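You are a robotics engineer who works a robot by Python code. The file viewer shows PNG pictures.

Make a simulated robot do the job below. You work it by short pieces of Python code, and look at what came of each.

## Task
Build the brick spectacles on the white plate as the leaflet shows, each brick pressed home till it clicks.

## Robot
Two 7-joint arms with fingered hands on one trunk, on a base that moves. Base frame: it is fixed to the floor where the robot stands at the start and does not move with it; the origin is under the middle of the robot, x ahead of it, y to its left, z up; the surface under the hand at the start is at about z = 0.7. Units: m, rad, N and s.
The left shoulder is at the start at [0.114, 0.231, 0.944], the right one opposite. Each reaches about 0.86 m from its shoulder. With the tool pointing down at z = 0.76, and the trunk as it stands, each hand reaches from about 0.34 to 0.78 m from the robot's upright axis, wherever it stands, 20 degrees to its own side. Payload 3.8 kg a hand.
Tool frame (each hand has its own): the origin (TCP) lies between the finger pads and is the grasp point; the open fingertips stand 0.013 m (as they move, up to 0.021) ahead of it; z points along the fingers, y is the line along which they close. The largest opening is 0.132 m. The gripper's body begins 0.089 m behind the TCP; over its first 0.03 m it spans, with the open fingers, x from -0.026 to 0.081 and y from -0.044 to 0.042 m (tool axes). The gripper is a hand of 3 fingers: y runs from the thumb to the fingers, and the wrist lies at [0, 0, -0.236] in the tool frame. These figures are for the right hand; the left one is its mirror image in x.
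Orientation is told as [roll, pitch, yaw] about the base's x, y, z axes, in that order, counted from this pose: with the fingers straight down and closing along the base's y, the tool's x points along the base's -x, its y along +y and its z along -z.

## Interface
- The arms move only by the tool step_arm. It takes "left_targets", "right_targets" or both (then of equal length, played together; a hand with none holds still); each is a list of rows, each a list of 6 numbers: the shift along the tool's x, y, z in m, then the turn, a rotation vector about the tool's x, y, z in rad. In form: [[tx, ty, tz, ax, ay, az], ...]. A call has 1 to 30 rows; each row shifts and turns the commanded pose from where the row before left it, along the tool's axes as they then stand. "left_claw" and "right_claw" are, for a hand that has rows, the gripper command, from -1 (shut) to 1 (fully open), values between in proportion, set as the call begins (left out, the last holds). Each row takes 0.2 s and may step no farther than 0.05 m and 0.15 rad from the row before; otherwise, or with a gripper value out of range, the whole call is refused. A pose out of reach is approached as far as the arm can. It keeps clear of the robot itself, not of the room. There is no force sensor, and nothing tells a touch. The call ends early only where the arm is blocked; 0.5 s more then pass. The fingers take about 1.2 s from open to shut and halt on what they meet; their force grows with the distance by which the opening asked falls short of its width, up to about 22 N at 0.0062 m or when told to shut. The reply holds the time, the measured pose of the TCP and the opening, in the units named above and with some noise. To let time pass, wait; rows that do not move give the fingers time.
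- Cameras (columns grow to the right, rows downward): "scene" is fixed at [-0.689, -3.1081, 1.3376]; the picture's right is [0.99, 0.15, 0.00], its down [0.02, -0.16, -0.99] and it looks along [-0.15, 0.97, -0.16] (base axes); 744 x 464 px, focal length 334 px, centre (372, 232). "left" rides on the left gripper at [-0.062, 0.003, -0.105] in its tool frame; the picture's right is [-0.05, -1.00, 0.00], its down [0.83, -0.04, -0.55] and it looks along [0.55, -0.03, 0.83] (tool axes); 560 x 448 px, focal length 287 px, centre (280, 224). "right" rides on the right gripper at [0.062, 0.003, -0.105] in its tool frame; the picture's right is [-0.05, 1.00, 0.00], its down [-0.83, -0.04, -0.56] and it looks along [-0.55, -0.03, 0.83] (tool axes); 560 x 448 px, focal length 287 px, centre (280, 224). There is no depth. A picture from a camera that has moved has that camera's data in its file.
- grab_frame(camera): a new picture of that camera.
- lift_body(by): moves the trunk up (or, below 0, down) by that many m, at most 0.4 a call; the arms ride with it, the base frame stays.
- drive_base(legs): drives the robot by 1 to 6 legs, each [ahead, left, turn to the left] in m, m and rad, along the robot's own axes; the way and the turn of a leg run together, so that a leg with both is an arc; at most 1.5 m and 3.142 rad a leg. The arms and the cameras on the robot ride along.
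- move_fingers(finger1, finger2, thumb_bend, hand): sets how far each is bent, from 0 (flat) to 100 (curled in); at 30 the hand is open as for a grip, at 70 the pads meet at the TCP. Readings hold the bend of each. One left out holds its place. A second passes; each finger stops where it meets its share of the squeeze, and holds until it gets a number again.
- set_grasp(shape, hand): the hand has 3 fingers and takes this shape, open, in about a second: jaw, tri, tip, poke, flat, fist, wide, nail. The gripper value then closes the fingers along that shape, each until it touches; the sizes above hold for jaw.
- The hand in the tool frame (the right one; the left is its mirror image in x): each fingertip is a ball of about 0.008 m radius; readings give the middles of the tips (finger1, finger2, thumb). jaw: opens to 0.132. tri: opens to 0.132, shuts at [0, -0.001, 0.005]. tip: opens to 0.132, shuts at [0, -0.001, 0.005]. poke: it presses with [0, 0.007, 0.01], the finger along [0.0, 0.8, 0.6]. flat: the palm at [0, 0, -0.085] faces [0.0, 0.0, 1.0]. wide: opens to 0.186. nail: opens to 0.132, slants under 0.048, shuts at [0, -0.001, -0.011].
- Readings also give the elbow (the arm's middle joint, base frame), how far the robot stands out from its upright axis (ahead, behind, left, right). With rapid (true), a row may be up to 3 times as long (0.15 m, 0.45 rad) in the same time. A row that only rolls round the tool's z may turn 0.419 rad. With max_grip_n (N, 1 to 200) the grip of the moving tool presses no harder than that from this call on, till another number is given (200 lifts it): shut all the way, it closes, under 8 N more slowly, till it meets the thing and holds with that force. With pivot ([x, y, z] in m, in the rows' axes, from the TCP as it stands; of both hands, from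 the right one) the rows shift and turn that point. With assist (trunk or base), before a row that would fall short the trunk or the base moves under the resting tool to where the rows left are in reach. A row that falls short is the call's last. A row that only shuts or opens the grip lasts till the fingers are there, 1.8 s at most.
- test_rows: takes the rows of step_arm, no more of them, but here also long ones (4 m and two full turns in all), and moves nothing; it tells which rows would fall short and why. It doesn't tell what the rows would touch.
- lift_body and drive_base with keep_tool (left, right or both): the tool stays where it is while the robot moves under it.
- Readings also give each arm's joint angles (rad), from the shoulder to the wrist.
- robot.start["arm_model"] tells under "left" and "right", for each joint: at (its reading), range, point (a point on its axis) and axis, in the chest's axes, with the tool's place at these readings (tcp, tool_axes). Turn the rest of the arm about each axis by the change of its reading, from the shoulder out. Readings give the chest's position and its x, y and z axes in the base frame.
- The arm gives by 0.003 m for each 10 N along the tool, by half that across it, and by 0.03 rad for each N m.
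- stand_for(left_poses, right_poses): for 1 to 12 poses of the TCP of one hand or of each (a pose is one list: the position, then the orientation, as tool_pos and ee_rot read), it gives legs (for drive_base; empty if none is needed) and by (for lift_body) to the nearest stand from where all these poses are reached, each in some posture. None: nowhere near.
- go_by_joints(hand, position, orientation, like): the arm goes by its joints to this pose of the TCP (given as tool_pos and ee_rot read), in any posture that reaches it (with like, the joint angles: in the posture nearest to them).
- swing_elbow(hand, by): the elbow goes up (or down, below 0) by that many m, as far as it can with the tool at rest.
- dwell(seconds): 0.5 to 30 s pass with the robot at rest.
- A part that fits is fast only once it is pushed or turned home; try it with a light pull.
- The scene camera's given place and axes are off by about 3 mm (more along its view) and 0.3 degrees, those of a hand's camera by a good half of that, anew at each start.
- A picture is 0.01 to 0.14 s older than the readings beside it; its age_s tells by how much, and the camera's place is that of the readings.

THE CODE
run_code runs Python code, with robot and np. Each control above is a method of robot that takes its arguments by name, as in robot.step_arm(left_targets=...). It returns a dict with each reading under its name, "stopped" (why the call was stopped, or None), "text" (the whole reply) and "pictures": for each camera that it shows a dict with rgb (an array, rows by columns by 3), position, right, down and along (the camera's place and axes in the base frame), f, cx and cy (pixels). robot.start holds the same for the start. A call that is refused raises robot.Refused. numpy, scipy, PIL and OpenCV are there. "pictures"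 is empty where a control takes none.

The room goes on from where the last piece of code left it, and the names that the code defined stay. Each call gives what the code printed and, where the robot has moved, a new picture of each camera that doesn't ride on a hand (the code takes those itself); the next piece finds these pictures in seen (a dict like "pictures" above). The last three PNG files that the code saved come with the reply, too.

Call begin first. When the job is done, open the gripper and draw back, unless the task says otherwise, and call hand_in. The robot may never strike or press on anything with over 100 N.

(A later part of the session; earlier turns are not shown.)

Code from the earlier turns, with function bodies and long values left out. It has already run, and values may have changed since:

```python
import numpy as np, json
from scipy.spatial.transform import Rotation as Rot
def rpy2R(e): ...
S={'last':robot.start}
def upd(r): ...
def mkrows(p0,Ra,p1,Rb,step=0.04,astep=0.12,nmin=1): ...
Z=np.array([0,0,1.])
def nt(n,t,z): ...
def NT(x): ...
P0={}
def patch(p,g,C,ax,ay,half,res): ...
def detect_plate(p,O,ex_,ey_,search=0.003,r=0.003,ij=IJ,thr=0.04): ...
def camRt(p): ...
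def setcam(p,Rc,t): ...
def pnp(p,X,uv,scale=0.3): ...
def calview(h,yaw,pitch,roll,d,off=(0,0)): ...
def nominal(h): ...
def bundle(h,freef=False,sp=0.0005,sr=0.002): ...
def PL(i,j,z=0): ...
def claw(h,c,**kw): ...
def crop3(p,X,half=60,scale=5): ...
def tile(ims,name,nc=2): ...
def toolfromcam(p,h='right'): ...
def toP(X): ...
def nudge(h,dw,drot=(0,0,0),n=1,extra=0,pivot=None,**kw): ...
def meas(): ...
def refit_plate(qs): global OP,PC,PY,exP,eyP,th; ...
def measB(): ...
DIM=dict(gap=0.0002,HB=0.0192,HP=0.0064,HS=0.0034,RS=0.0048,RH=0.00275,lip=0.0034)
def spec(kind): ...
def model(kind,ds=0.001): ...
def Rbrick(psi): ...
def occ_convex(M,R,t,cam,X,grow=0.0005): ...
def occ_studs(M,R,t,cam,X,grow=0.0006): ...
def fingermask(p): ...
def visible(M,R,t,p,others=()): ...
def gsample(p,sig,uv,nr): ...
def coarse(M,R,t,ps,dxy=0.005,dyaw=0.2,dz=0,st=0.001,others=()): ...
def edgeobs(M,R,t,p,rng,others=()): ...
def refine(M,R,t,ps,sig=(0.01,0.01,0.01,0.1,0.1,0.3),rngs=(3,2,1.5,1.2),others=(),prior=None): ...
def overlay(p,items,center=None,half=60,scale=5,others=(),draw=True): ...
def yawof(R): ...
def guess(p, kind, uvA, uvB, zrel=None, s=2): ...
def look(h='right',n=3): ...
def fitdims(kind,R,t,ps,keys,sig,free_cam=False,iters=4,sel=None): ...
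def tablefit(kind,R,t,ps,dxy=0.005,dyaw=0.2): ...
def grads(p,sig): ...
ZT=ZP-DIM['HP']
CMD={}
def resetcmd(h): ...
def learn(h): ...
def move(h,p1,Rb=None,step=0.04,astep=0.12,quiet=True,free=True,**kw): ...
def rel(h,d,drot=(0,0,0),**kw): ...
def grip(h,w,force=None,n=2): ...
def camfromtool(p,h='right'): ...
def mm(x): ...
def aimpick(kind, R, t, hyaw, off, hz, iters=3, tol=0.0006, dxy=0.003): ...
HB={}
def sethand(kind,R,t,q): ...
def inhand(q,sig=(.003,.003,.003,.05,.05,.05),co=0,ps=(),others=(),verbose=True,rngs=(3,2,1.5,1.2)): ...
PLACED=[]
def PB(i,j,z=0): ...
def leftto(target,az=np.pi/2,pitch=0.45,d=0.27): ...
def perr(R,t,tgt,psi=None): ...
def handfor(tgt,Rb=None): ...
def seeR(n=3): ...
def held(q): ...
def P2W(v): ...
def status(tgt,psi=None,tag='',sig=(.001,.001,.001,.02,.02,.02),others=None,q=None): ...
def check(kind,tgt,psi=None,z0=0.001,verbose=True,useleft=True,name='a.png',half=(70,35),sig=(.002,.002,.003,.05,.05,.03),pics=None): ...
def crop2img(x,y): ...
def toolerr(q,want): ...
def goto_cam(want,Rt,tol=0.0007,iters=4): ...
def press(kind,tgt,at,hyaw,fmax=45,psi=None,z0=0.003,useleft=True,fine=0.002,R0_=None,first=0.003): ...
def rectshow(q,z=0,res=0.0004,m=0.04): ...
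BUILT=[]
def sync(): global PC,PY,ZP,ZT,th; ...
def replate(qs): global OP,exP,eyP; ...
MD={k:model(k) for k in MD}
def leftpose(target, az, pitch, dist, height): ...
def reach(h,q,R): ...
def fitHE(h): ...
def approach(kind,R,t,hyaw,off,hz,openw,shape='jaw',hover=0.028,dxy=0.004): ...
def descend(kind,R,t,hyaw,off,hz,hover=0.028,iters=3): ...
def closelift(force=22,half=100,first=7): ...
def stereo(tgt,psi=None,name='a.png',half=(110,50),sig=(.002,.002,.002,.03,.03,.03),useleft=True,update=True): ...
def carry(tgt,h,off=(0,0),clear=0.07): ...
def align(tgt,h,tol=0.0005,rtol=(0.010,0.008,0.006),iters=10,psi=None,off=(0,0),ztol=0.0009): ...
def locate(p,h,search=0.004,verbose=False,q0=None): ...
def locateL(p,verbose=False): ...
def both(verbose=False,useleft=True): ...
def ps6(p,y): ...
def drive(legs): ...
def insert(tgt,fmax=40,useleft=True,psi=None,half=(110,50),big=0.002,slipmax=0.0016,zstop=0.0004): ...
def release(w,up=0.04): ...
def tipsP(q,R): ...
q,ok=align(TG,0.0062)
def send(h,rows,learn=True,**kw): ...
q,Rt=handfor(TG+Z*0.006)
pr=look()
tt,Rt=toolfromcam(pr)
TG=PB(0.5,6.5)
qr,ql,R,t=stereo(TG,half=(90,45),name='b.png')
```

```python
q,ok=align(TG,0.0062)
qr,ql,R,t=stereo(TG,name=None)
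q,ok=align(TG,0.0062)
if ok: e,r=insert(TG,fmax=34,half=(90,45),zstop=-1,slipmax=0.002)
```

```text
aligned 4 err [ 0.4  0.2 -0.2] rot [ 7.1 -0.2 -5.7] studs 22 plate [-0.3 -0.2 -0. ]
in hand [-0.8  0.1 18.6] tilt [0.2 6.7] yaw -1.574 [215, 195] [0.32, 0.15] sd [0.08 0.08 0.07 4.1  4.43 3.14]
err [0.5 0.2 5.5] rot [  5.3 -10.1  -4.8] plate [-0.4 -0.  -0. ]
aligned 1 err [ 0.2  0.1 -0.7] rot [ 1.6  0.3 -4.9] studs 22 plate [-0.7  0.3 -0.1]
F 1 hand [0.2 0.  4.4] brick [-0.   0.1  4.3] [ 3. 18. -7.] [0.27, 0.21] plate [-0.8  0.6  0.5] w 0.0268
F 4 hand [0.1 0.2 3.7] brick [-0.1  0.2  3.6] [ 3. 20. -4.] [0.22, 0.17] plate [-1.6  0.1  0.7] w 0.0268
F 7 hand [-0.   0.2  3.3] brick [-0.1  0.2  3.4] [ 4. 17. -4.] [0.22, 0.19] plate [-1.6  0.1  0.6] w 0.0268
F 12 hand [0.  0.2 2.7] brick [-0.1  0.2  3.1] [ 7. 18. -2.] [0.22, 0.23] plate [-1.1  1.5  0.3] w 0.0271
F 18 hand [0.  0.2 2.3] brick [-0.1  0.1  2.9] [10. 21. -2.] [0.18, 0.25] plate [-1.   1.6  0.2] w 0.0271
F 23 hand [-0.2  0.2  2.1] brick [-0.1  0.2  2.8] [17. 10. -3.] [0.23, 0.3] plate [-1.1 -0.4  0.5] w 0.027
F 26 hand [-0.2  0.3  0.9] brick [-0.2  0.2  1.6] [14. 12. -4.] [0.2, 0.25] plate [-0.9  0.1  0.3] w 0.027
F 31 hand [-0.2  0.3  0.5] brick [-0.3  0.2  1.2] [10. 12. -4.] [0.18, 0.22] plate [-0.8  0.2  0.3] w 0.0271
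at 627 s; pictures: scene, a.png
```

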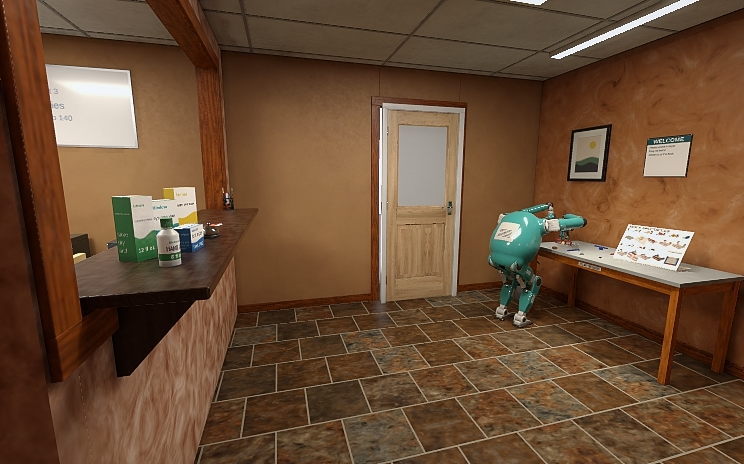

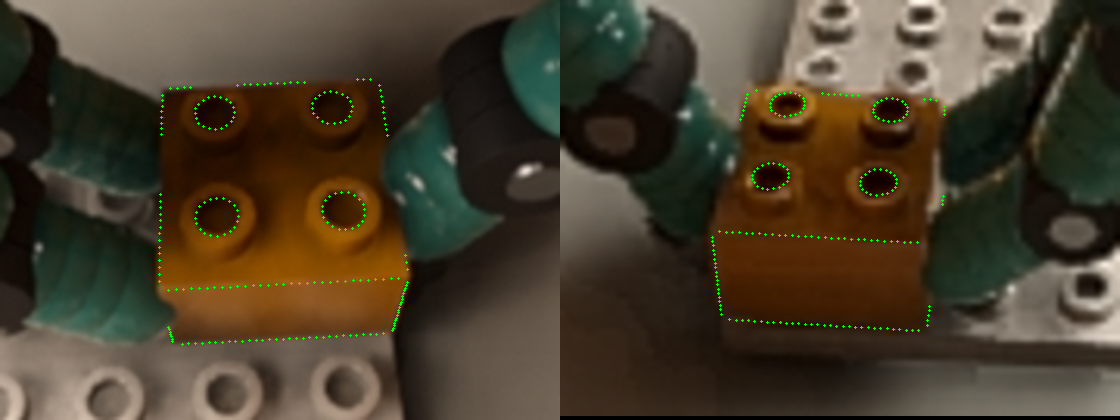

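```python
release(0.05,0.028)
grip('right',0,force=22)
ims=press('or',TG,(0,0.0005),np.pi/2,fmax=48,z0=0.001,fine=0.0025);tile(ims,'b.png')
rel('right',Z*0.03);grip('right',0.06)
BUILT.append(('or',0.5,6.5,0));sync()
check('or',TG,z0=0,half=(70,35));
```

```text
at [ 0.3  0.4 -0.4] 26
F 2 tool [0.3 0.4 2.2] brick [-0.   0.2  1.6] [11. -7. -2.] [140, 166] [0.14, 0.3] plate [ 1.6  1.1 -0.5]
F 4 tool [0.2 0.5 0.3] brick [0.1 0.1 1.8] [  6. -12.  -2.] [132, 151] [0.18, 0.28] plate [1.4 1.4 0.2]
F 12 tool [0.3 0.2 0. ] brick [0.  0.2 1.6] [13. -7. -2.] [133, 154] [0.15, 0.2] plate [1.3 1.2 0.3]
F 18 tool [ 0.1  0.  -0.6] brick [0.  0.3 1.3] [ 34. -10.  -1.] [130, 158] [0.17, 0.26] plate [1.1 1.6 0.3]
F 23 tool [ 0.1  0.4 -1.7] brick [-0.   0.2  0.4] [18. -4. -1.] [128, 158] [0.13, 0.16] plate [ 1.2  1.7 -0.5]
F 30 tool [ 0.1  0.2 -2.1] brick [0.  0.1 0.3] [-1. -4.  1.] [140, 167] [0.15, 0.18] plate [ 1.3  1.6 -0.1]
F 36 tool [ 0.1  0.4 -2.5] brick [0.  0.1 0.2] [ 2. -2. -2.] [132, 159] [0.14, 0.11] plate [ 1.6  1.4 -0.2]
F 44 tool [ 0.1  0.1 -2.8] brick [0.1 0.1 0.3] [-0. -4. -1.] [129, 157] [0.15, 0.13] plate [ 1.8  1.4 -0.3]
R err [0.  0.1 0.5] rot [-0.1 24.2  2.1] [271] [0.14] sd [0.1 0.1 0.3 5.3 6.1 3.7]
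L err [ 0.7  0.7 -0.5] rot [26.   0.9  7.9] [251] [0.16] sd [0.5 0.5 0.7 8.6 7.9 6.4]
all err [-0.1  0.2  0. ] rot [ 3.7 15.   0.5] [272, 250] [0.18, 0.21] sd [0.1 0.1 0.1 4.3 4.7 3. ]
at 650 s; pictures: scene, b.png, a.png
```

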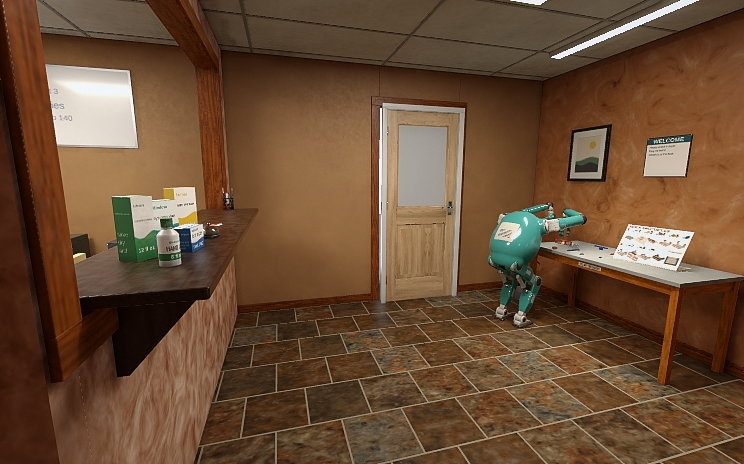

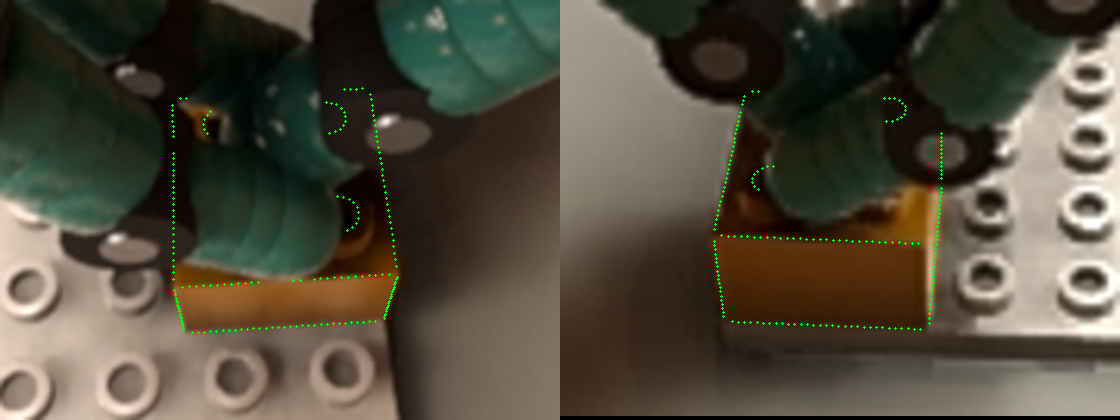

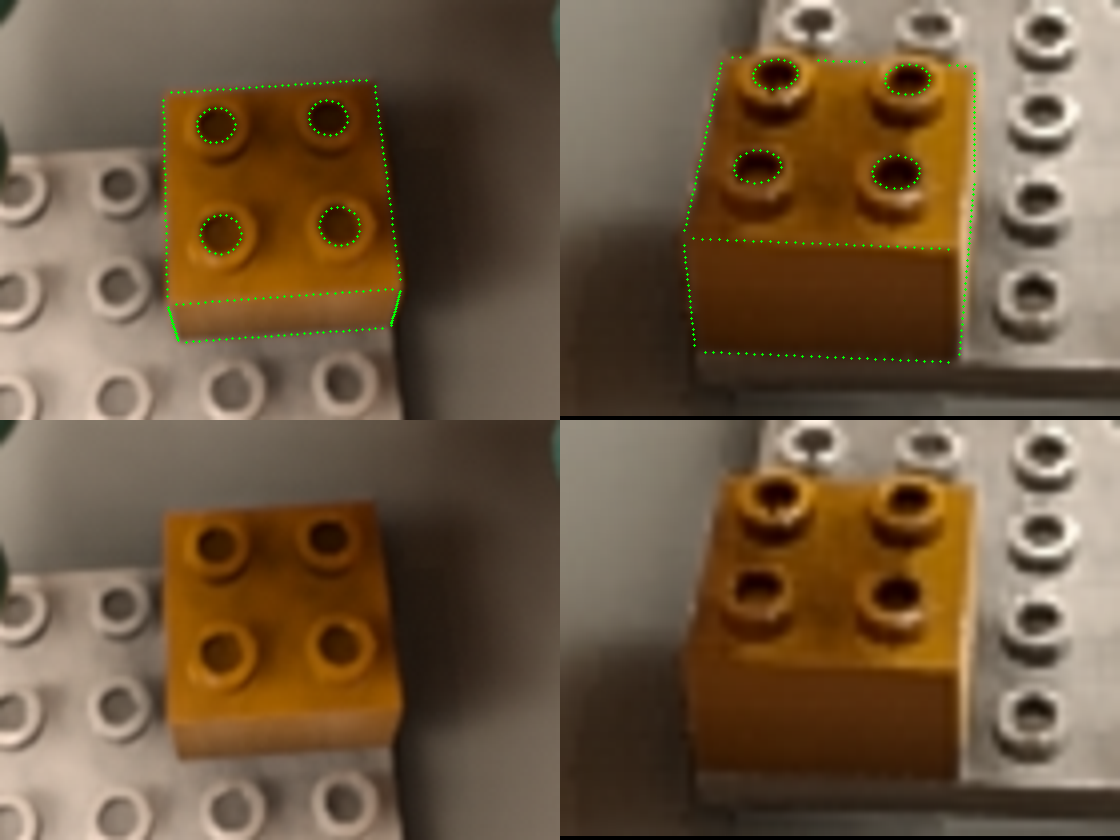

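```python
replate([seeR()])
tb=P0['or1'].copy();tb[2]=ZT
rel('right',Z*0.03)
Rs=rpy2R([0,0,1.84])
ok=reach('right',tb+Z*0.09,Rs) and reach('right',tb+Z*0.019,Rs);print(ok)
if ok:
    move('right',tb+Z*0.11,Rs);move('right',tb+Z*0.07,Rs)
    q=look();Rb,tb,inf=tablefit('or',Rbrick(0.27),tb,[q],0.007,0.24);print(tb,yawof(Rb),inf['med'])
    overlay(q,[(MD['or'],Rb,tb)],half=100,scale=3).save('a.png')
```

```text
plate moved [ 0.4 -4.7  0.6] turned 0.0136
right hand would fall short: row 4 (row 4: joint 4, 6 at its end (1 is at the shoulder); short by 0.082 m and 0.07 rad; the last pose is in reach with the trunk moved by 
False
at 651 s; pictures: scene
```

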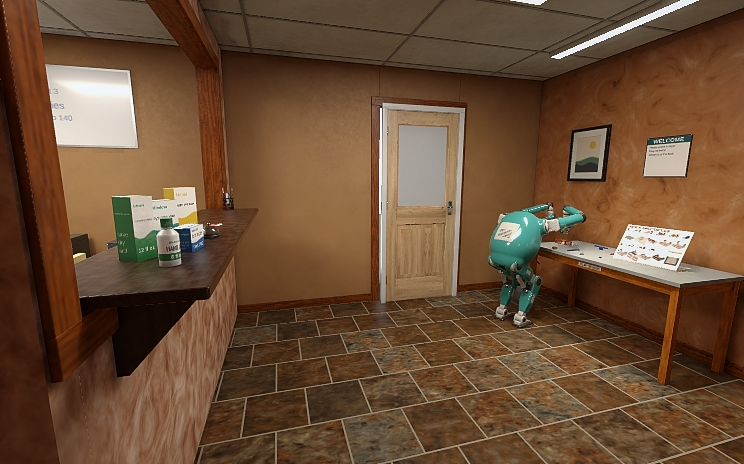

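```python
def base_to(n,t,hd):
    x,y,h0=S['last']['robot x, y, heading'];d=nt(n,t,0)[:2]-[x,y]
    ahead=d@[np.cos(h0),np.sin(h0)];left=d@[-np.sin(h0),np.cos(h0)];dh=hd-h0
    legs=[[float(ahead),float(left),0.]] if np.hypot(ahead,left)>0.01 else []
    if abs(dh)>0.03: legs.append([0.,0.,float(dh)])
    drive(legs)
rel('left',Z*0.04)
base_to(0.01,-0.04,0.76)
ok=reach('right',tb+Z*0.09,Rs) and reach('right',tb+Z*0.019,Rs);print(ok)
if ok:
    move('right',tb+Z*0.11,Rs);move('right',tb+Z*0.07,Rs)
    q=look();Rb,tb,inf=tablefit('or',Rbrick(0.27),tb,[q],0.007,0.24);print(tb,yawof(Rb),inf['med'])
    overlay(q,[(MD['or'],Rb,tb)],half=100,scale=3).save('a.png')
```

```text
[0.0288, -0.0329, 0.756] None [ 0.013 -0.042  0.   ]
True
[0.49536948 0.05926444 0.69858107] 0.23014859770096643 [0.26]
at 658 s; pictures: scene, a.png
```

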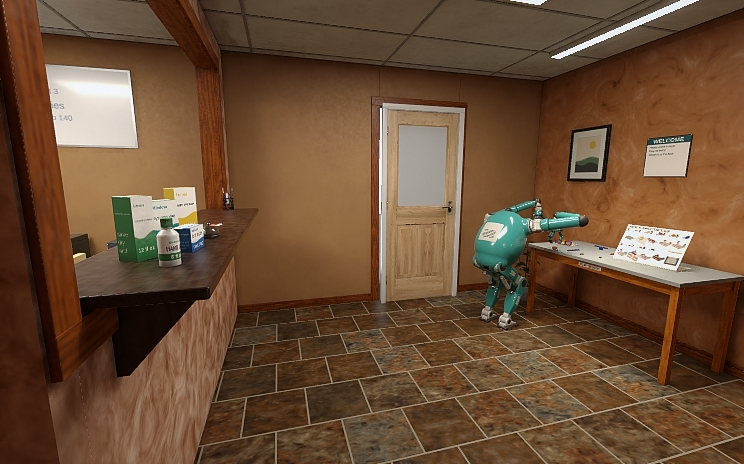

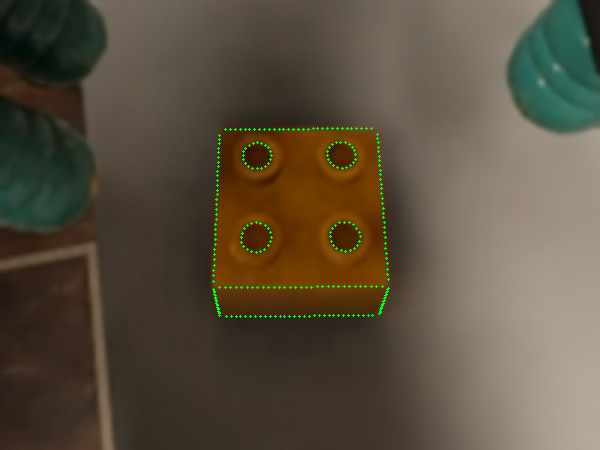

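```python
hz=0.0195
Rb,tb,q=approach('or',Rb,tb,np.pi/2,(0,0),hz,0.05)
Rb,tb,q=descend('or',Rb,tb,np.pi/2,(0,0),hz)
closelift(22,half=90)
rel('right',Z*0.07)
base_to(0.167,-0.043,0.76)
def refind(i,j,z=0,h=0.035,off=(0,0)):
    global TG
    carry(PB(i,j,z),h,off=off)
    pr=look();tt,Rt=toolfromcam(pr);HB['cur']=(Rt@HB['R'],tt+Rt@HB['t'])
    qr=locate(pr,'right',search=0.0065,verbose=True);replate([qr]);TG=PB(i,j,z)
    return qr
leftto(PB(5.5,5,0.015),az=np.pi/2,pitch=0.3,d=0.32)
qr=refind(8.5,6.5)
carry(TG,0.012,clear=0.02)
qr,ql,R,t=stereo(TG,half=(130,45),name='b.png')
```

```text
brick [0.4965 0.0584 0.6983] 0.223 [266] [0.2] err tool axes [-0.2  0.3  0.6] yaw -0.004 tilt [3. 1.]
brick [0.4958 0.0596 0.6985] 0.224 [261] [0.18] err tool axes [0.9 1.3 2. ] yaw -0.003 tilt [3. 1.]
brick [0.4957 0.0595 0.6986] 0.222 [261] [0.25] err tool axes [-0.1  0.2  0.2] yaw -0.004 tilt [3. 1.]
before [-0.1  0.1 19.7]
0.0272 [[0.0116, 0.0221, 0.0052], [-0.0122, 0.0212, 0.0048], [-0.0001, -0.0208, 0.0043]]
in hand [-0.3  0.4 19.2] tilt [17.5 22. ] yaw -1.568 [221] [0.18] sd [0.1  0.1  0.16 3.48 5.54 3.68]
in hand [-0.2  0.3 19.1] tilt [21.7 25.6] yaw -1.572 [217] [0.16] sd [0.1  0.09 0.15 3.78 5.55 3.7 ]
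w 0.0272
[0.1712, 0.0347, 0.756] None [ 0.17  -0.038  0.   ]
t 675.9 left [0.6244 0.4327 0.8407] [-0.001  0.301  2.167] w 0.1854 stopped None
right studs 32 31 in 30 med 0.049 shift [-2.4  0.1  0.7]
plate moved [ 1.6  1.4 -0.7] turned 0.0025
in hand [-0.3  0.1 19.4] tilt [ 9.8 24.2] yaw -1.569 [228, 192] [0.24, 0.23] sd [0.08 0.09 0.08 4.28 4.28 2.9 ]
err [-0.1  0.3 11. ] rot [  3.2 -15.5   0.7] plate [-0.6  0.4 -0.1]
at 681 s; pictures: scene, a.png, b.png
```

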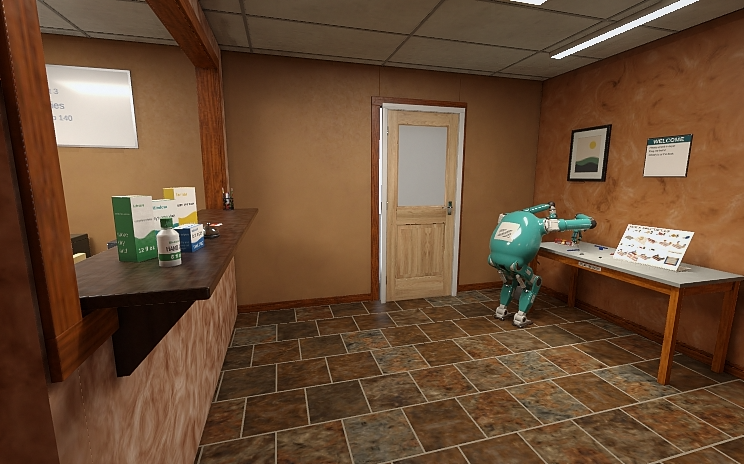

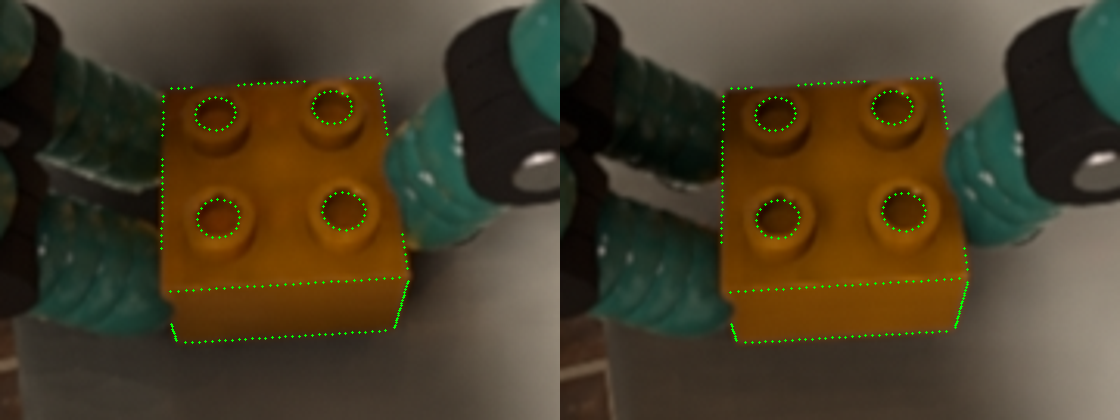

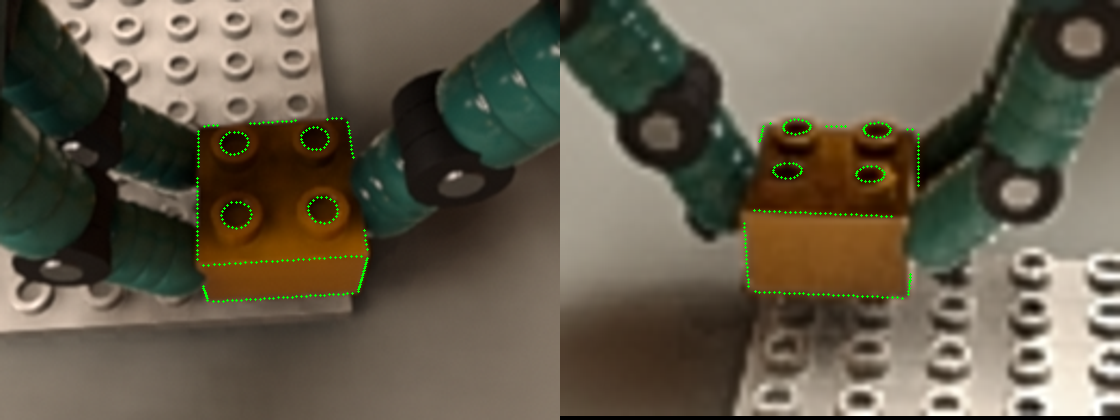

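```python
q,ok=align(TG,0.0062)
qr,ql,R,t=stereo(TG,name=None)
q,ok=align(TG,0.0062)
assert ok
e,r=insert(TG,fmax=28,half=(90,45),zstop=-1,slipmax=0.002)
assert e[2]<0.0036 and np.abs(e[:2]).max()<0.0008
release(0.05,0.028)
grip('right',0,force=22)
replate([seeR()]);TG=PB(8.5,6.5)
ims=press('or',TG,(0,0.0005),np.pi/2,fmax=48,z0=max(e[2],0.001),fine=0.0025)
rel('right',Z*0.03);grip('right',0.06)
BUILT.append(('or',8.5,6.5,0));sync()
check('or',TG,z0=0,half=(70,35));
```

```text
aligned 1 err [ 0.3 -0.2 -0.1] rot [-0.4 -4.5  0.8] studs 31 plate [-1.2 -0.4 -0.2]
in hand [-0.4  0.  19.4] tilt [13.3 26.7] yaw -1.57 [225, 182] [0.19, 0.2] sd [0.08 0.08 0.08 3.73 4.13 3.17]
err [ 0.2 -0.2  6. ] rot [ 1.7 -1.1 -0.1] plate [-1.1 -0.3 -0.2]
aligned 0 err [ 0.2 -0.2 -0.2] rot [ 1.7 -0.8 -0.2] studs 30 plate [-1.1 -0.4 -0.2]
F 2 hand [-0.2 -1.1  5.1] brick [-0.4 -0.7  5. ] [-12.   8.  -5.] [0.2, 0.23] plate [-0.3  0.3  0.1] w 0.0271
F 4 hand [-0.2 -1.   4.3] brick [-0.3 -0.6  4.5] [-11.  12.  -6.] [0.19, 0.23] plate [-0.1 -0.1  0.4] w 0.0271
F 8 hand [-0.2 -1.   4. ] brick [-0.3 -0.6  4.4] [-7. 13. -2.] [0.19, 0.27] plate [-0.1 -0.   0.4] w 0.0271
stuck on top
Traceback (most recent call last):
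  File "code76", line 7, in <module>
    assert e[2]<0.0036 and np.abs(e[:2]).max()<0.0008
           ^^^^^^^^^^^^^^^^^^^^^^^^^^^^^^^^^^^^^^^^^^
AssertionError
at 688 s; pictures: scene, a.png
```

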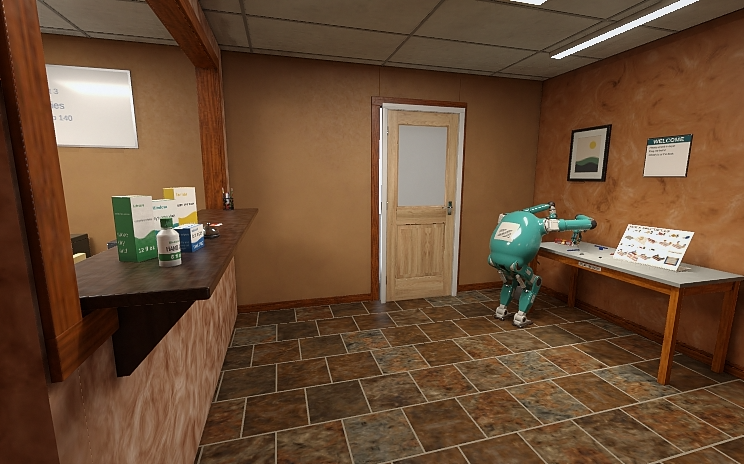

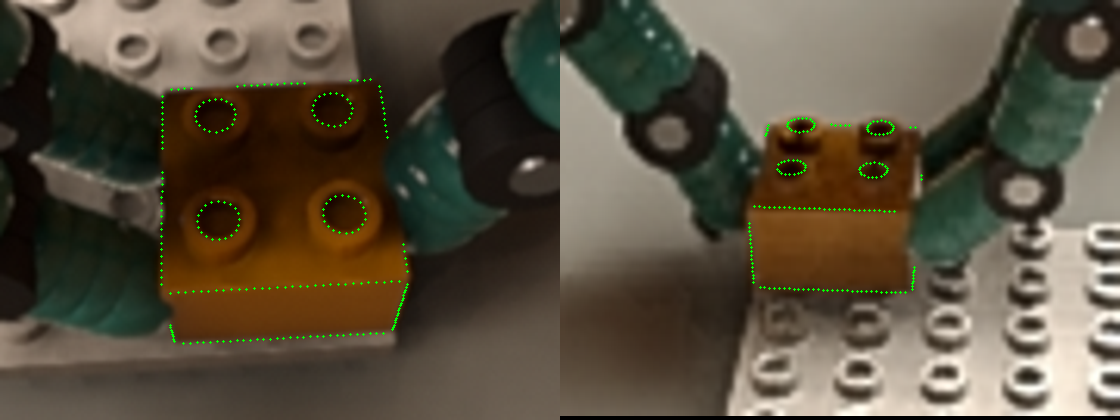

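```python
def insert(tgt,fmax=40,useleft=True,psi=None,half=(110,50),big=0.002,slipmax=0.0016,zstop=0.0004,off=(0,0),ltol=0.00055,sig=(.001,.001,.001,.03,.03,.02),maxit=32):
    M=MD[HB['kind']];q=seeR();frees=[(CMD['right'][0]-toolfromcam(q)[0])[2]];F=0;R,t=held(q);e=perr(R,t,tgt,psi)[0];zb=e[2];tries=0
    for k in range(maxit):
        el=e[:2]-off
        if zb>0.0039 and (np.abs(el).max()>ltol or F>7):
            tries+=1
            if tries>9: print('gave up');break
            rel('right',P2W([*(-0.55*el),(F*0.0003+0.0004) if F>2.5 else 0]),free=False,step=0.002)
        else: rel('right',-Z*(0.0012 if zb>0.0036 or F<5 else big),free=False,step=0.002)
        qr,ql=both(useleft=useleft);Rr,tr=held(qr);e0,_=perr(Rr,tr,tgt,psi);c=(CMD['right'][0]-toolfromcam(qr)[0])[2]
        R,t,inf=refine(M,Rr,tr,[qr,ql] if useleft else [qr],sig=sig,rngs=(4,2.5,1.5,1.2),others=PLACED)
        e,r=perr(R,t,tgt,psi);zb=e[2]
        if zb>0.0052: frees.append(c)
        F=(np.mean(frees)-c)/0.0003
        print('F %.0f'%F,'hand',mm(e0),'brick',mm(e),mm(r).round(),inf['med'],'plate',mm(qr['shift']),'w',S['last']['right_width'])
        if F>fmax-big/0.0006 or np.linalg.norm(qr['shift'])>0.0045 or abs(e[2]-e0[2])>slipmax or (zb<zstop and F>10): break
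    tile([overlay(q,[(M,R,t)],half=h,scale=280/h,others=PLACED) for q,h in zip([qr,ql] if useleft else [qr],half)],'a.png')
    rel('right',Z*max(0,(F-5)*0.0003),free=False,step=0.004)
    return e,r
rel('right',Z*0.003,free=False)
qr,ql,R,t=stereo(TG,name=None)
q,ok=align(TG,0.0058)
assert ok
e,r=insert(TG,fmax=28,half=(90,45),zstop=-1,slipmax=0.002)
assert e[2]<0.0036 and np.abs(e[:2]).max()<0.0008
release(0.05,0.028)
grip('right',0,force=22)
replate([seeR()]);TG=PB(8.5,6.5)
ims=press('or',TG,(0,0.0005),np.pi/2,fmax=48,z0=max(e[2],0.001),fine=0.0025)
rel('right',Z*0.03);grip('right',0.06)
BUILT.append(('or',8.5,6.5,0));sync()
check('or',TG,z0=0,half=(70,35));
```

```text
in hand [-0.5 -0.3 19.3] tilt [23.3 12.2] yaw -1.574 [223, 180] [0.21, 0.17] sd [0.09 0.08 0.07 3.86 4.54 3.29]
err [-0.7 -1.8  6.5] rot [-12.9   9.   -3.7] plate [-1.   0.7  0.6]
aligned 1 err [ 0.2 -0.   0.7] rot [-5.3  4.8 -3.5] studs 32 plate [0.  0.5 0.8]
F -2 hand [ 0.7 -0.4  4.8] brick [ 0.8 -0.5  4.8] [-10.   4.  -0.] [0.26, 0.2] plate [-0.4  0.4  0.5] w 0.0271
F -1 hand [ 0.6 -0.3  4.9] brick [ 0.7 -0.4  4.9] [-7.  3. -1.] [0.22, 0.19] plate [-0.3  0.4  0.5] w 0.0271
F -1 hand [0.1 0.9 4.8] brick [0.1 0.9 4.9] [-10.   7.  -3.] [0.18, 0.24] plate [-1.3  0.9  0.3] w 0.0271
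F -1 hand [-0.3  0.1  4.9] brick [-0.3  0.1  4.8] [-8.  7. -2.] [0.19, 0.21] plate [-1.   0.8  0.8] w 0.0271
F -2 hand [-0.3  0.3  3.5] brick [-0.3  0.1  3.6] [-5.  5. -0.] [0.2, 0.27] plate [-0.5  0.2  0.7] w 0.0273
F 1 hand [-0.3  0.2  3.2] brick [-0.3  0.   3.2] [-6.  5. -0.] [0.19, 0.29] plate [-0.6  0.   0.7] w 0.0273
F 4 hand [-0.3  0.2  2.8] brick [-0.3  0.1  3.1] [-4.  5. -1.] [0.21, 0.2] plate [-0.8 -0.   0.4] w 0.0277
F 7 hand [-0.3  0.5  2.5] brick [-0.3  0.   2.9] [-5.  8.  2.] [0.17, 0.25] plate [-0.8  0.   0.3] w 0.0278
F 12 hand [-0.3  0.3  2.1] brick [-0.3  0.   2.8] [3. 6. 0.] [0.18, 0.26] plate [-1.1 -0.4  0.2] w 0.0279
F 14 hand [-0.4  0.4  0.8] brick [-0.3  0.1  1.5] [ 5. -2. -0.] [0.17, 0.24] plate [-0.5  0.4  0. ] w 0.028
F 18 hand [-0.3  0.3 -0.1] brick [-0.4  0.1  0.7] [ 8.  9. -2.] [0.24, 0.24] plate [-0.7 -0.2  0.5] w 0.028
F 23 hand [-0.4  0.3 -0.6] brick [-0.5  0.1  0.3] [-4. 11. -3.] [0.26, 0.32] plate [-0.3 -0.3  0.2] w 0.0282
F 29 hand [-0.3  0.3 -0.8] brick [-0.5  0.2  0.2] [-2. 14. -2.] [0.25, 0.29] plate [-0.3 -0.4  0.2] w 0.0285
right studs 43 29 in 23 med 0.061 shift [-0.   0.9  0.1]
plate moved [ 0.4  0.2 -0.1] turned -0.0035
at [ 0.4  0.2 -0.5] 25
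F 0 tool [0.5 0.2 1.6] brick [-0.5  0.2  0.4] [-9. -6. -3.] [127, 174] [0.24, 0.26] plate [-0.4 -0.2 -0.2]
F 4 tool [ 1.3 -0.3  0.3] brick [-0.4  0.2  0.4] [-2. -5. -5.] [116, 173] [0.25, 0.26] plate [0.4 0.8 0.1]
F 11 tool [ 1.1 -0.7 -0.2] brick [-0.4  0.2  0.3] [ 15. -11.  -4.] [122, 173] [0.28, 0.23] plate [ 0.5 -0.1  0.7]
F 17 tool [ 1.  -0.4 -0.9] brick [-0.4  0.   0.3] [ 3. -6. -4.] [121, 176] [0.24, 0.25] plate [ 0.5 -0.3  0.6]
F 24 tool [ 0.9 -0.1 -1.3] brick [-0.4  0.1  0.1] [ 3.  2. -3.] [116, 171] [0.18, 0.31] plate [0.3 0.3 0.6]
F 30 tool [ 0.6  0.  -1.9] brick [-0.3  0.   0.1] [ 4.  3. -1.] [128, 163] [0.23, 0.26] plate [-0.8  0.7  0.4]
F 39 tool [ 0.3  0.6 -1.9] brick [-0.3  0.1  0.1] [ 6.  2. -1.] [125, 169] [0.26, 0.25] plate [ 0.5 -0.2 -0. ]
F 46 tool [ 0.2  0.6 -2. ] brick [-0.4  0.1  0.1] [10.  2. -3.] [124, 163] [0.2, 0.27] plate [ 0.3 -0.3 -0. ]
R err [-0.2  0.2  0.9] rot [ 7.9 21.6 -0.5] [272] [0.14] sd [0.1 0.1 0.3 5.1 6.  3.9]
L err [ 0.1  0.2 -0.2] rot [ 10.2   1.4 -11.6] [243] [0.22] sd [ 0.8  1.   0.8 11.1  9.9  8.4]
all err [-0.4  0.3  0. ] rot [11.6 17.3 -1.8] [272, 244] [0.2, 0.22] sd [0.1 0.1 0.1 4.4 4.9 3.3]
at 732 s; pictures: scene, a.png
```

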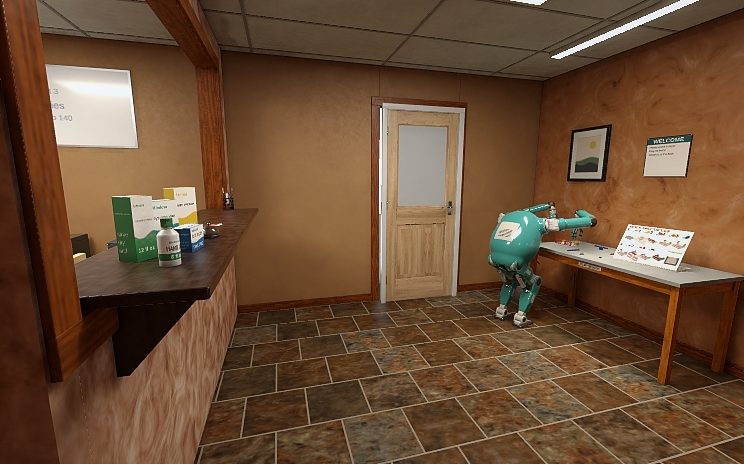

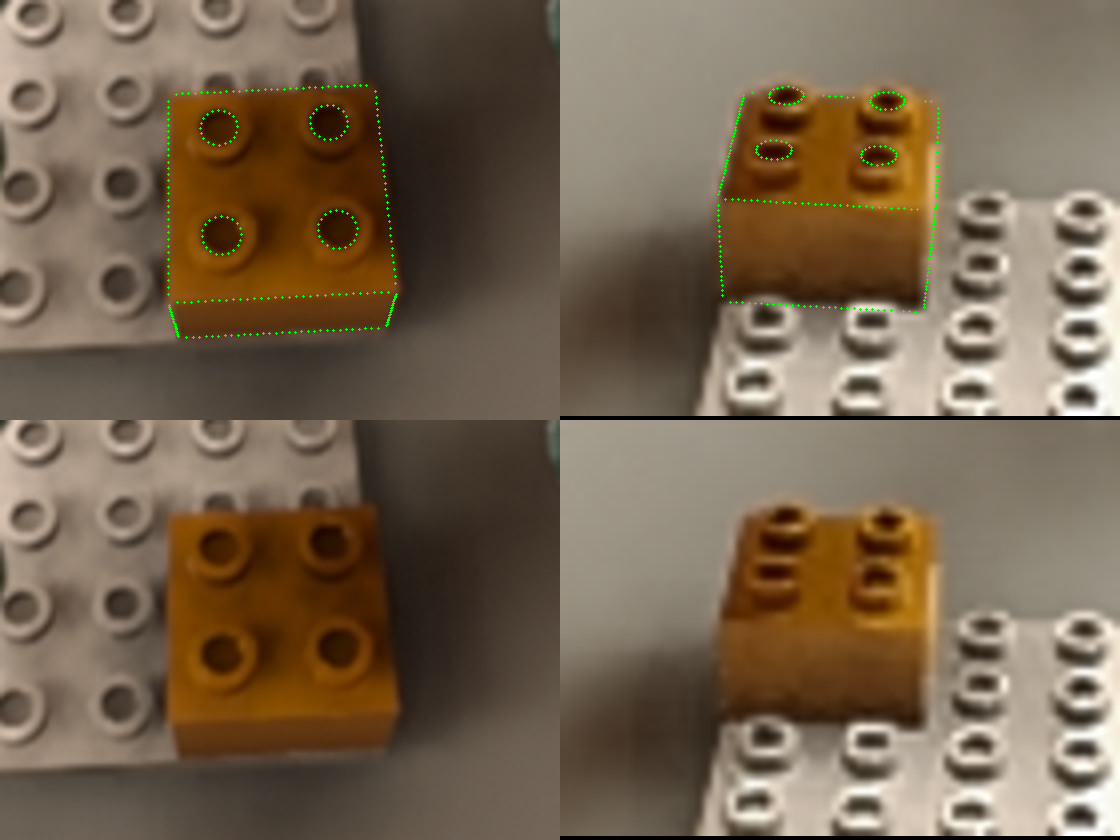

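```python
replate([seeR()])
rel('right',Z*0.03)
tb=P0['b2a'].copy();tb[2]=ZT;Rs=rpy2R([0,0,1.81])
assert reach('right',tb+Z*0.09,Rs) and reach('right',tb+Z*0.019,Rs)
move('right',tb+Z*0.11,Rs);move('right',tb+Z*0.07,Rs)
q=look();Rb,tb,inf=tablefit('b2',Rbrick(1.81),tb,[q],0.007,0.32);print(tb,yawof(Rb),inf['med'])
overlay(q,[(MD['b2'],Rb,tb)],half=80,scale=3).save('b.png')
assert inf['med'][0]<0.35
hz=0.0192
Rb,tb,q=approach('b2',Rb,tb,0,(0,0),hz,0.034)
Rb,tb,q=descend('b2',Rb,tb,0,(0,0),hz)
closelift(20,half=90)
```

```text
plate moved [ 0.9 -0.6 -0.7] turned -0.0025
[0.89428128 0.09369868 0.6977306 ] 1.7554217082985557 [0.12]
brick [0.8933 0.0936 0.6983] 1.753 [181] [0.13] err tool axes [-0.7  0.1  0.4] yaw 0.001 tilt [1. 2.]
brick [0.8946 0.0941 0.6982] 1.757 [177] [0.18] err tool axes [-1.4  0.4 -0.2] yaw 0.003 tilt [1. 2.]
brick [0.8941 0.0944 0.6985] 1.756 [176] [0.22] err tool axes [-0.3  0.4  0.2] yaw -0.005 tilt [1. 1.]
before [-0.3  0.4 19.4]
0.0127 [[0.0118, 0.0141, 0.0055], [-0.0122, 0.0127, 0.0051], [0.0003, -0.0132, 0.0029]]
in hand [-0.6 -0.2 18.5] tilt [19.9 32.5] yaw -0.007 [129] [0.16] sd [0.13 0.15 0.28 5.22 7.03 4.54]
in hand [-0.4 -0.3 18.1] tilt [27.  42.1] yaw -0.008 [120] [0.11] sd [0.12 0.15 0.26 5.38 6.53 4.65]
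w 0.0127
at 749 s; pictures: scene, b.png, a.png
```

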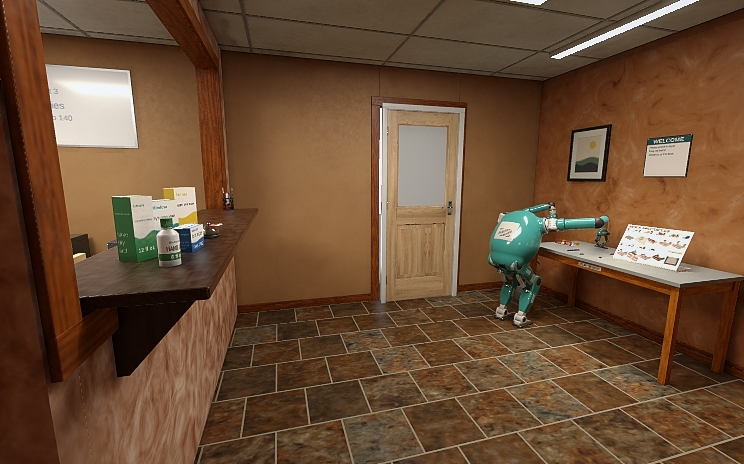

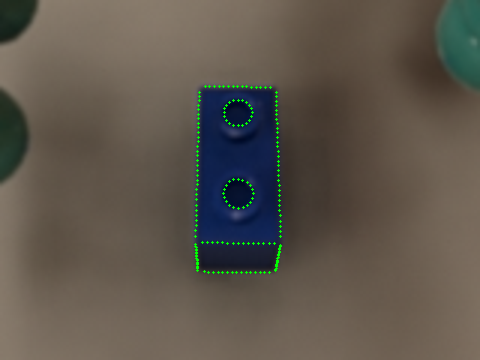

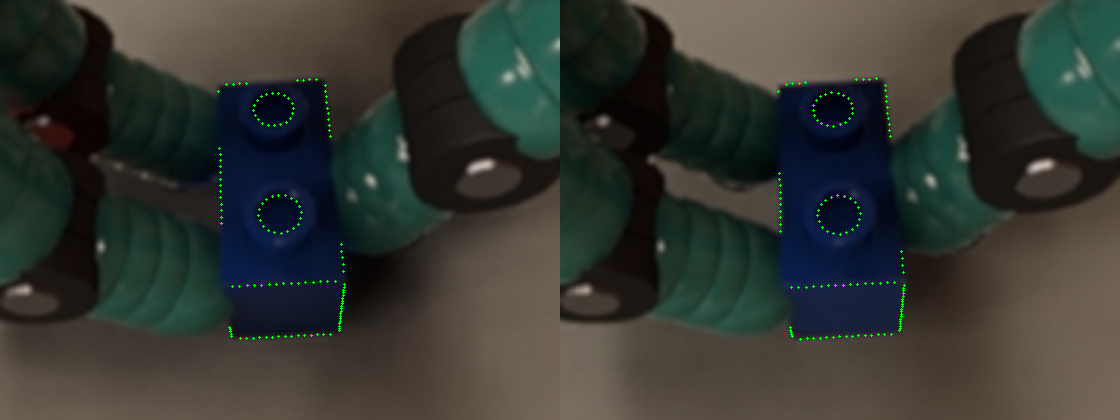

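```python
HBk=DIM['HB']
leftto(PB(2.5,5.5,0.015),az=2.35,pitch=0.2,d=0.31)
qr=refind(0,6.5,HBk,h=0.03)
carry(TG,0.012,clear=0.03)
qr,ql,R,t=stereo(TG,half=(130,45),name='b.png');print(qr['nin'],ql['nin'])
```

```text
t 751.1 left [0.5654 0.3699 0.847 ] [0.002 0.2   2.95 ] w 0.1854 stopped None
right studs 48 44 in 44 med 0.053 shift [ 2.  -0.6  1.2]
plate moved [-1.6 -1.3 -1.2] turned 0.0001
in hand [-0.3 -0.7 18.2] tilt [-17.5  21.4] yaw -0.007 [116, 89] [0.22, 0.29] sd [0.14 0.14 0.2  7.54 6.08 4.72]
err [ 0.  -0.2 11.6] rot [-46.6  23.9  -1.8] plate [ 0.2  0.  -0.1]
39 46
at 758 s; pictures: scene, b.png
```

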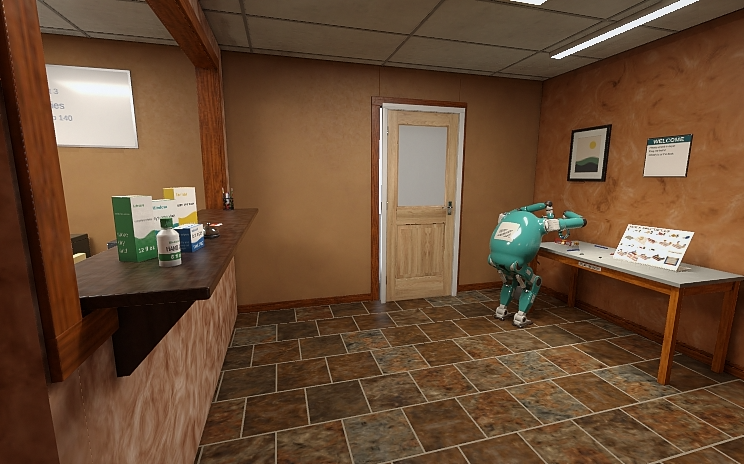

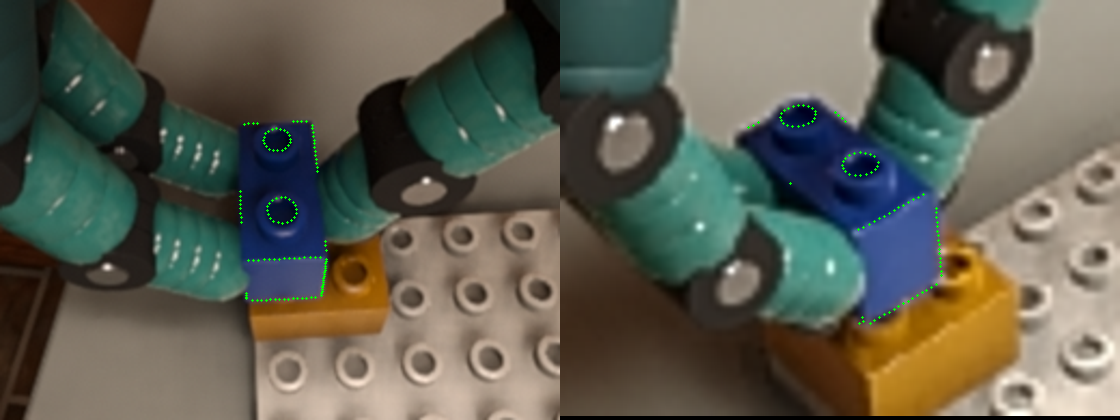

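```python
def settilt(px=None,py=None):
    # set the held brick's up axis in tool axes, keeping its top's middle where it is
    R=HB['R'];up=R[:,2].copy();new=up.copy()
    if px is not None: new[0]=px
    if py is not None: new[1]=py
    new/=np.linalg.norm(new);h=MD[HB['kind']]['h']*0.7
    HB['t']=HB['t']+(up-new)*h;HB['R']=Rot.from_rotvec(np.cross(up,new)).as_matrix()@R
settilt(0.0,0.025)
q,ok=align(TG,0.007,off=(0,0.0001))
qr,ql,R,t=stereo(TG,name=None,sig=(.002,.002,.002,.008,.008,.02))
q,ok=align(TG,0.006,off=(0,0.0001))
assert ok
e,r=insert(TG,fmax=24,half=(90,45),zstop=0.0004,slipmax=0.002,sig=(.001,.001,.001,.015,.015,.02))
```

```text
aligned 3 err [-0.4  0.3  0.7] rot [-9.   0.7 -2.2] studs 36 plate [-0.6 -0.1 -1. ]
in hand [-0.3 -0.7 18.1] tilt [-10.8  23.7] yaw -0.007 [118, 91] [0.24, 0.24] sd [0.14 0.1  0.22 5.4  4.89 4.33]
err [-0.4  0.1  7.8] rot [-19.1   2.2  -1.6] plate [-0.6 -0.2 -1. ]
aligned 9 err [ 0.   0.2 -0.8] rot [ 1.5  3.2 -1.7] studs 35 plate [-0.2 -0.1  0.1]
F -0 hand [-0.1  0.3  4. ] brick [-0.2  0.2  4. ] [-5.  7. -1.] [0.18, 0.24] plate [ 0.1 -0.4 -0.2] w 0.0119
F 2 hand [0.  0.2 3.4] brick [-0.1  0.1  3.5] [-5. 10.  3.] [0.22, 0.21] plate [-0.4 -0.2  1. ] w 0.0119
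F 5 hand [0.  0.2 3.2] brick [-0.1  0.1  3.4] [-3. 12.  2.] [0.23, 0.15] plate [-0.3 -0.1  1.1] w 0.0119
F 10 hand [-0.   0.2  2.5] brick [-0.2 -0.8  3.5] [ 5.  7. -1.] [0.25, 0.47] plate [-0.8 -0.3  0.1] w 0.0119
F 16 hand [-0.   0.2  2.4] brick [-0.2 -0.7  3.1] [-8.  6. -1.] [0.32, 0.45] plate [-0.7 -0.3  0.2] w 0.012
F 22 hand [0.  0.2 2.2] brick [-0.2 -0.7  3. ] [-6.  6. -0.] [0.31, 0.43] plate [-1.   0.3  0.7] w 0.012
at 779 s; pictures: scene, a.png
```

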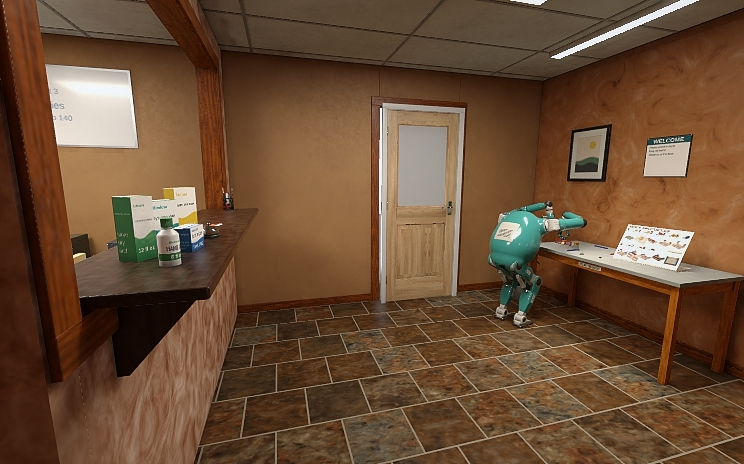

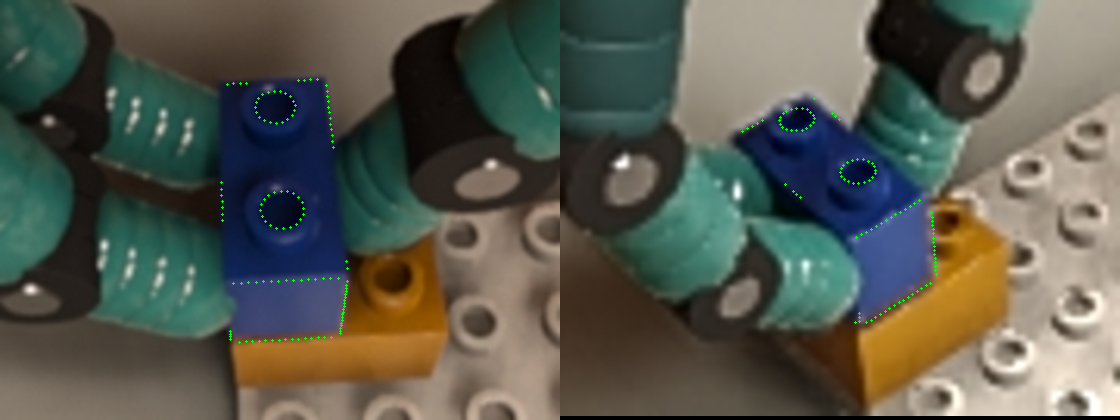

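```python
release(0.04,0.035)
R,t,e,r=check('b2',TG,z0=0.002,half=(70,35))
```

```text
R err [-0.4 -0.5  3.2] rot [-21.4  14.7   1.6] [176] [0.14] sd [0.2 0.2 0.4 7.3 6.8 4.4]
L err [-1.6 -1.6  3.1] rot [-30.5  62.2 -12.3] [170] [0.24] sd [ 1.1  0.2  1.2 11.  15.  10.1]
all err [-0.5 -0.3  2.6] rot [-18.1  24.2   3.3] [176, 168] [0.19, 0.27] sd [0.1 0.1 0.2 6.3 6.5 4. ]
at 783 s; pictures: scene, a.png
```

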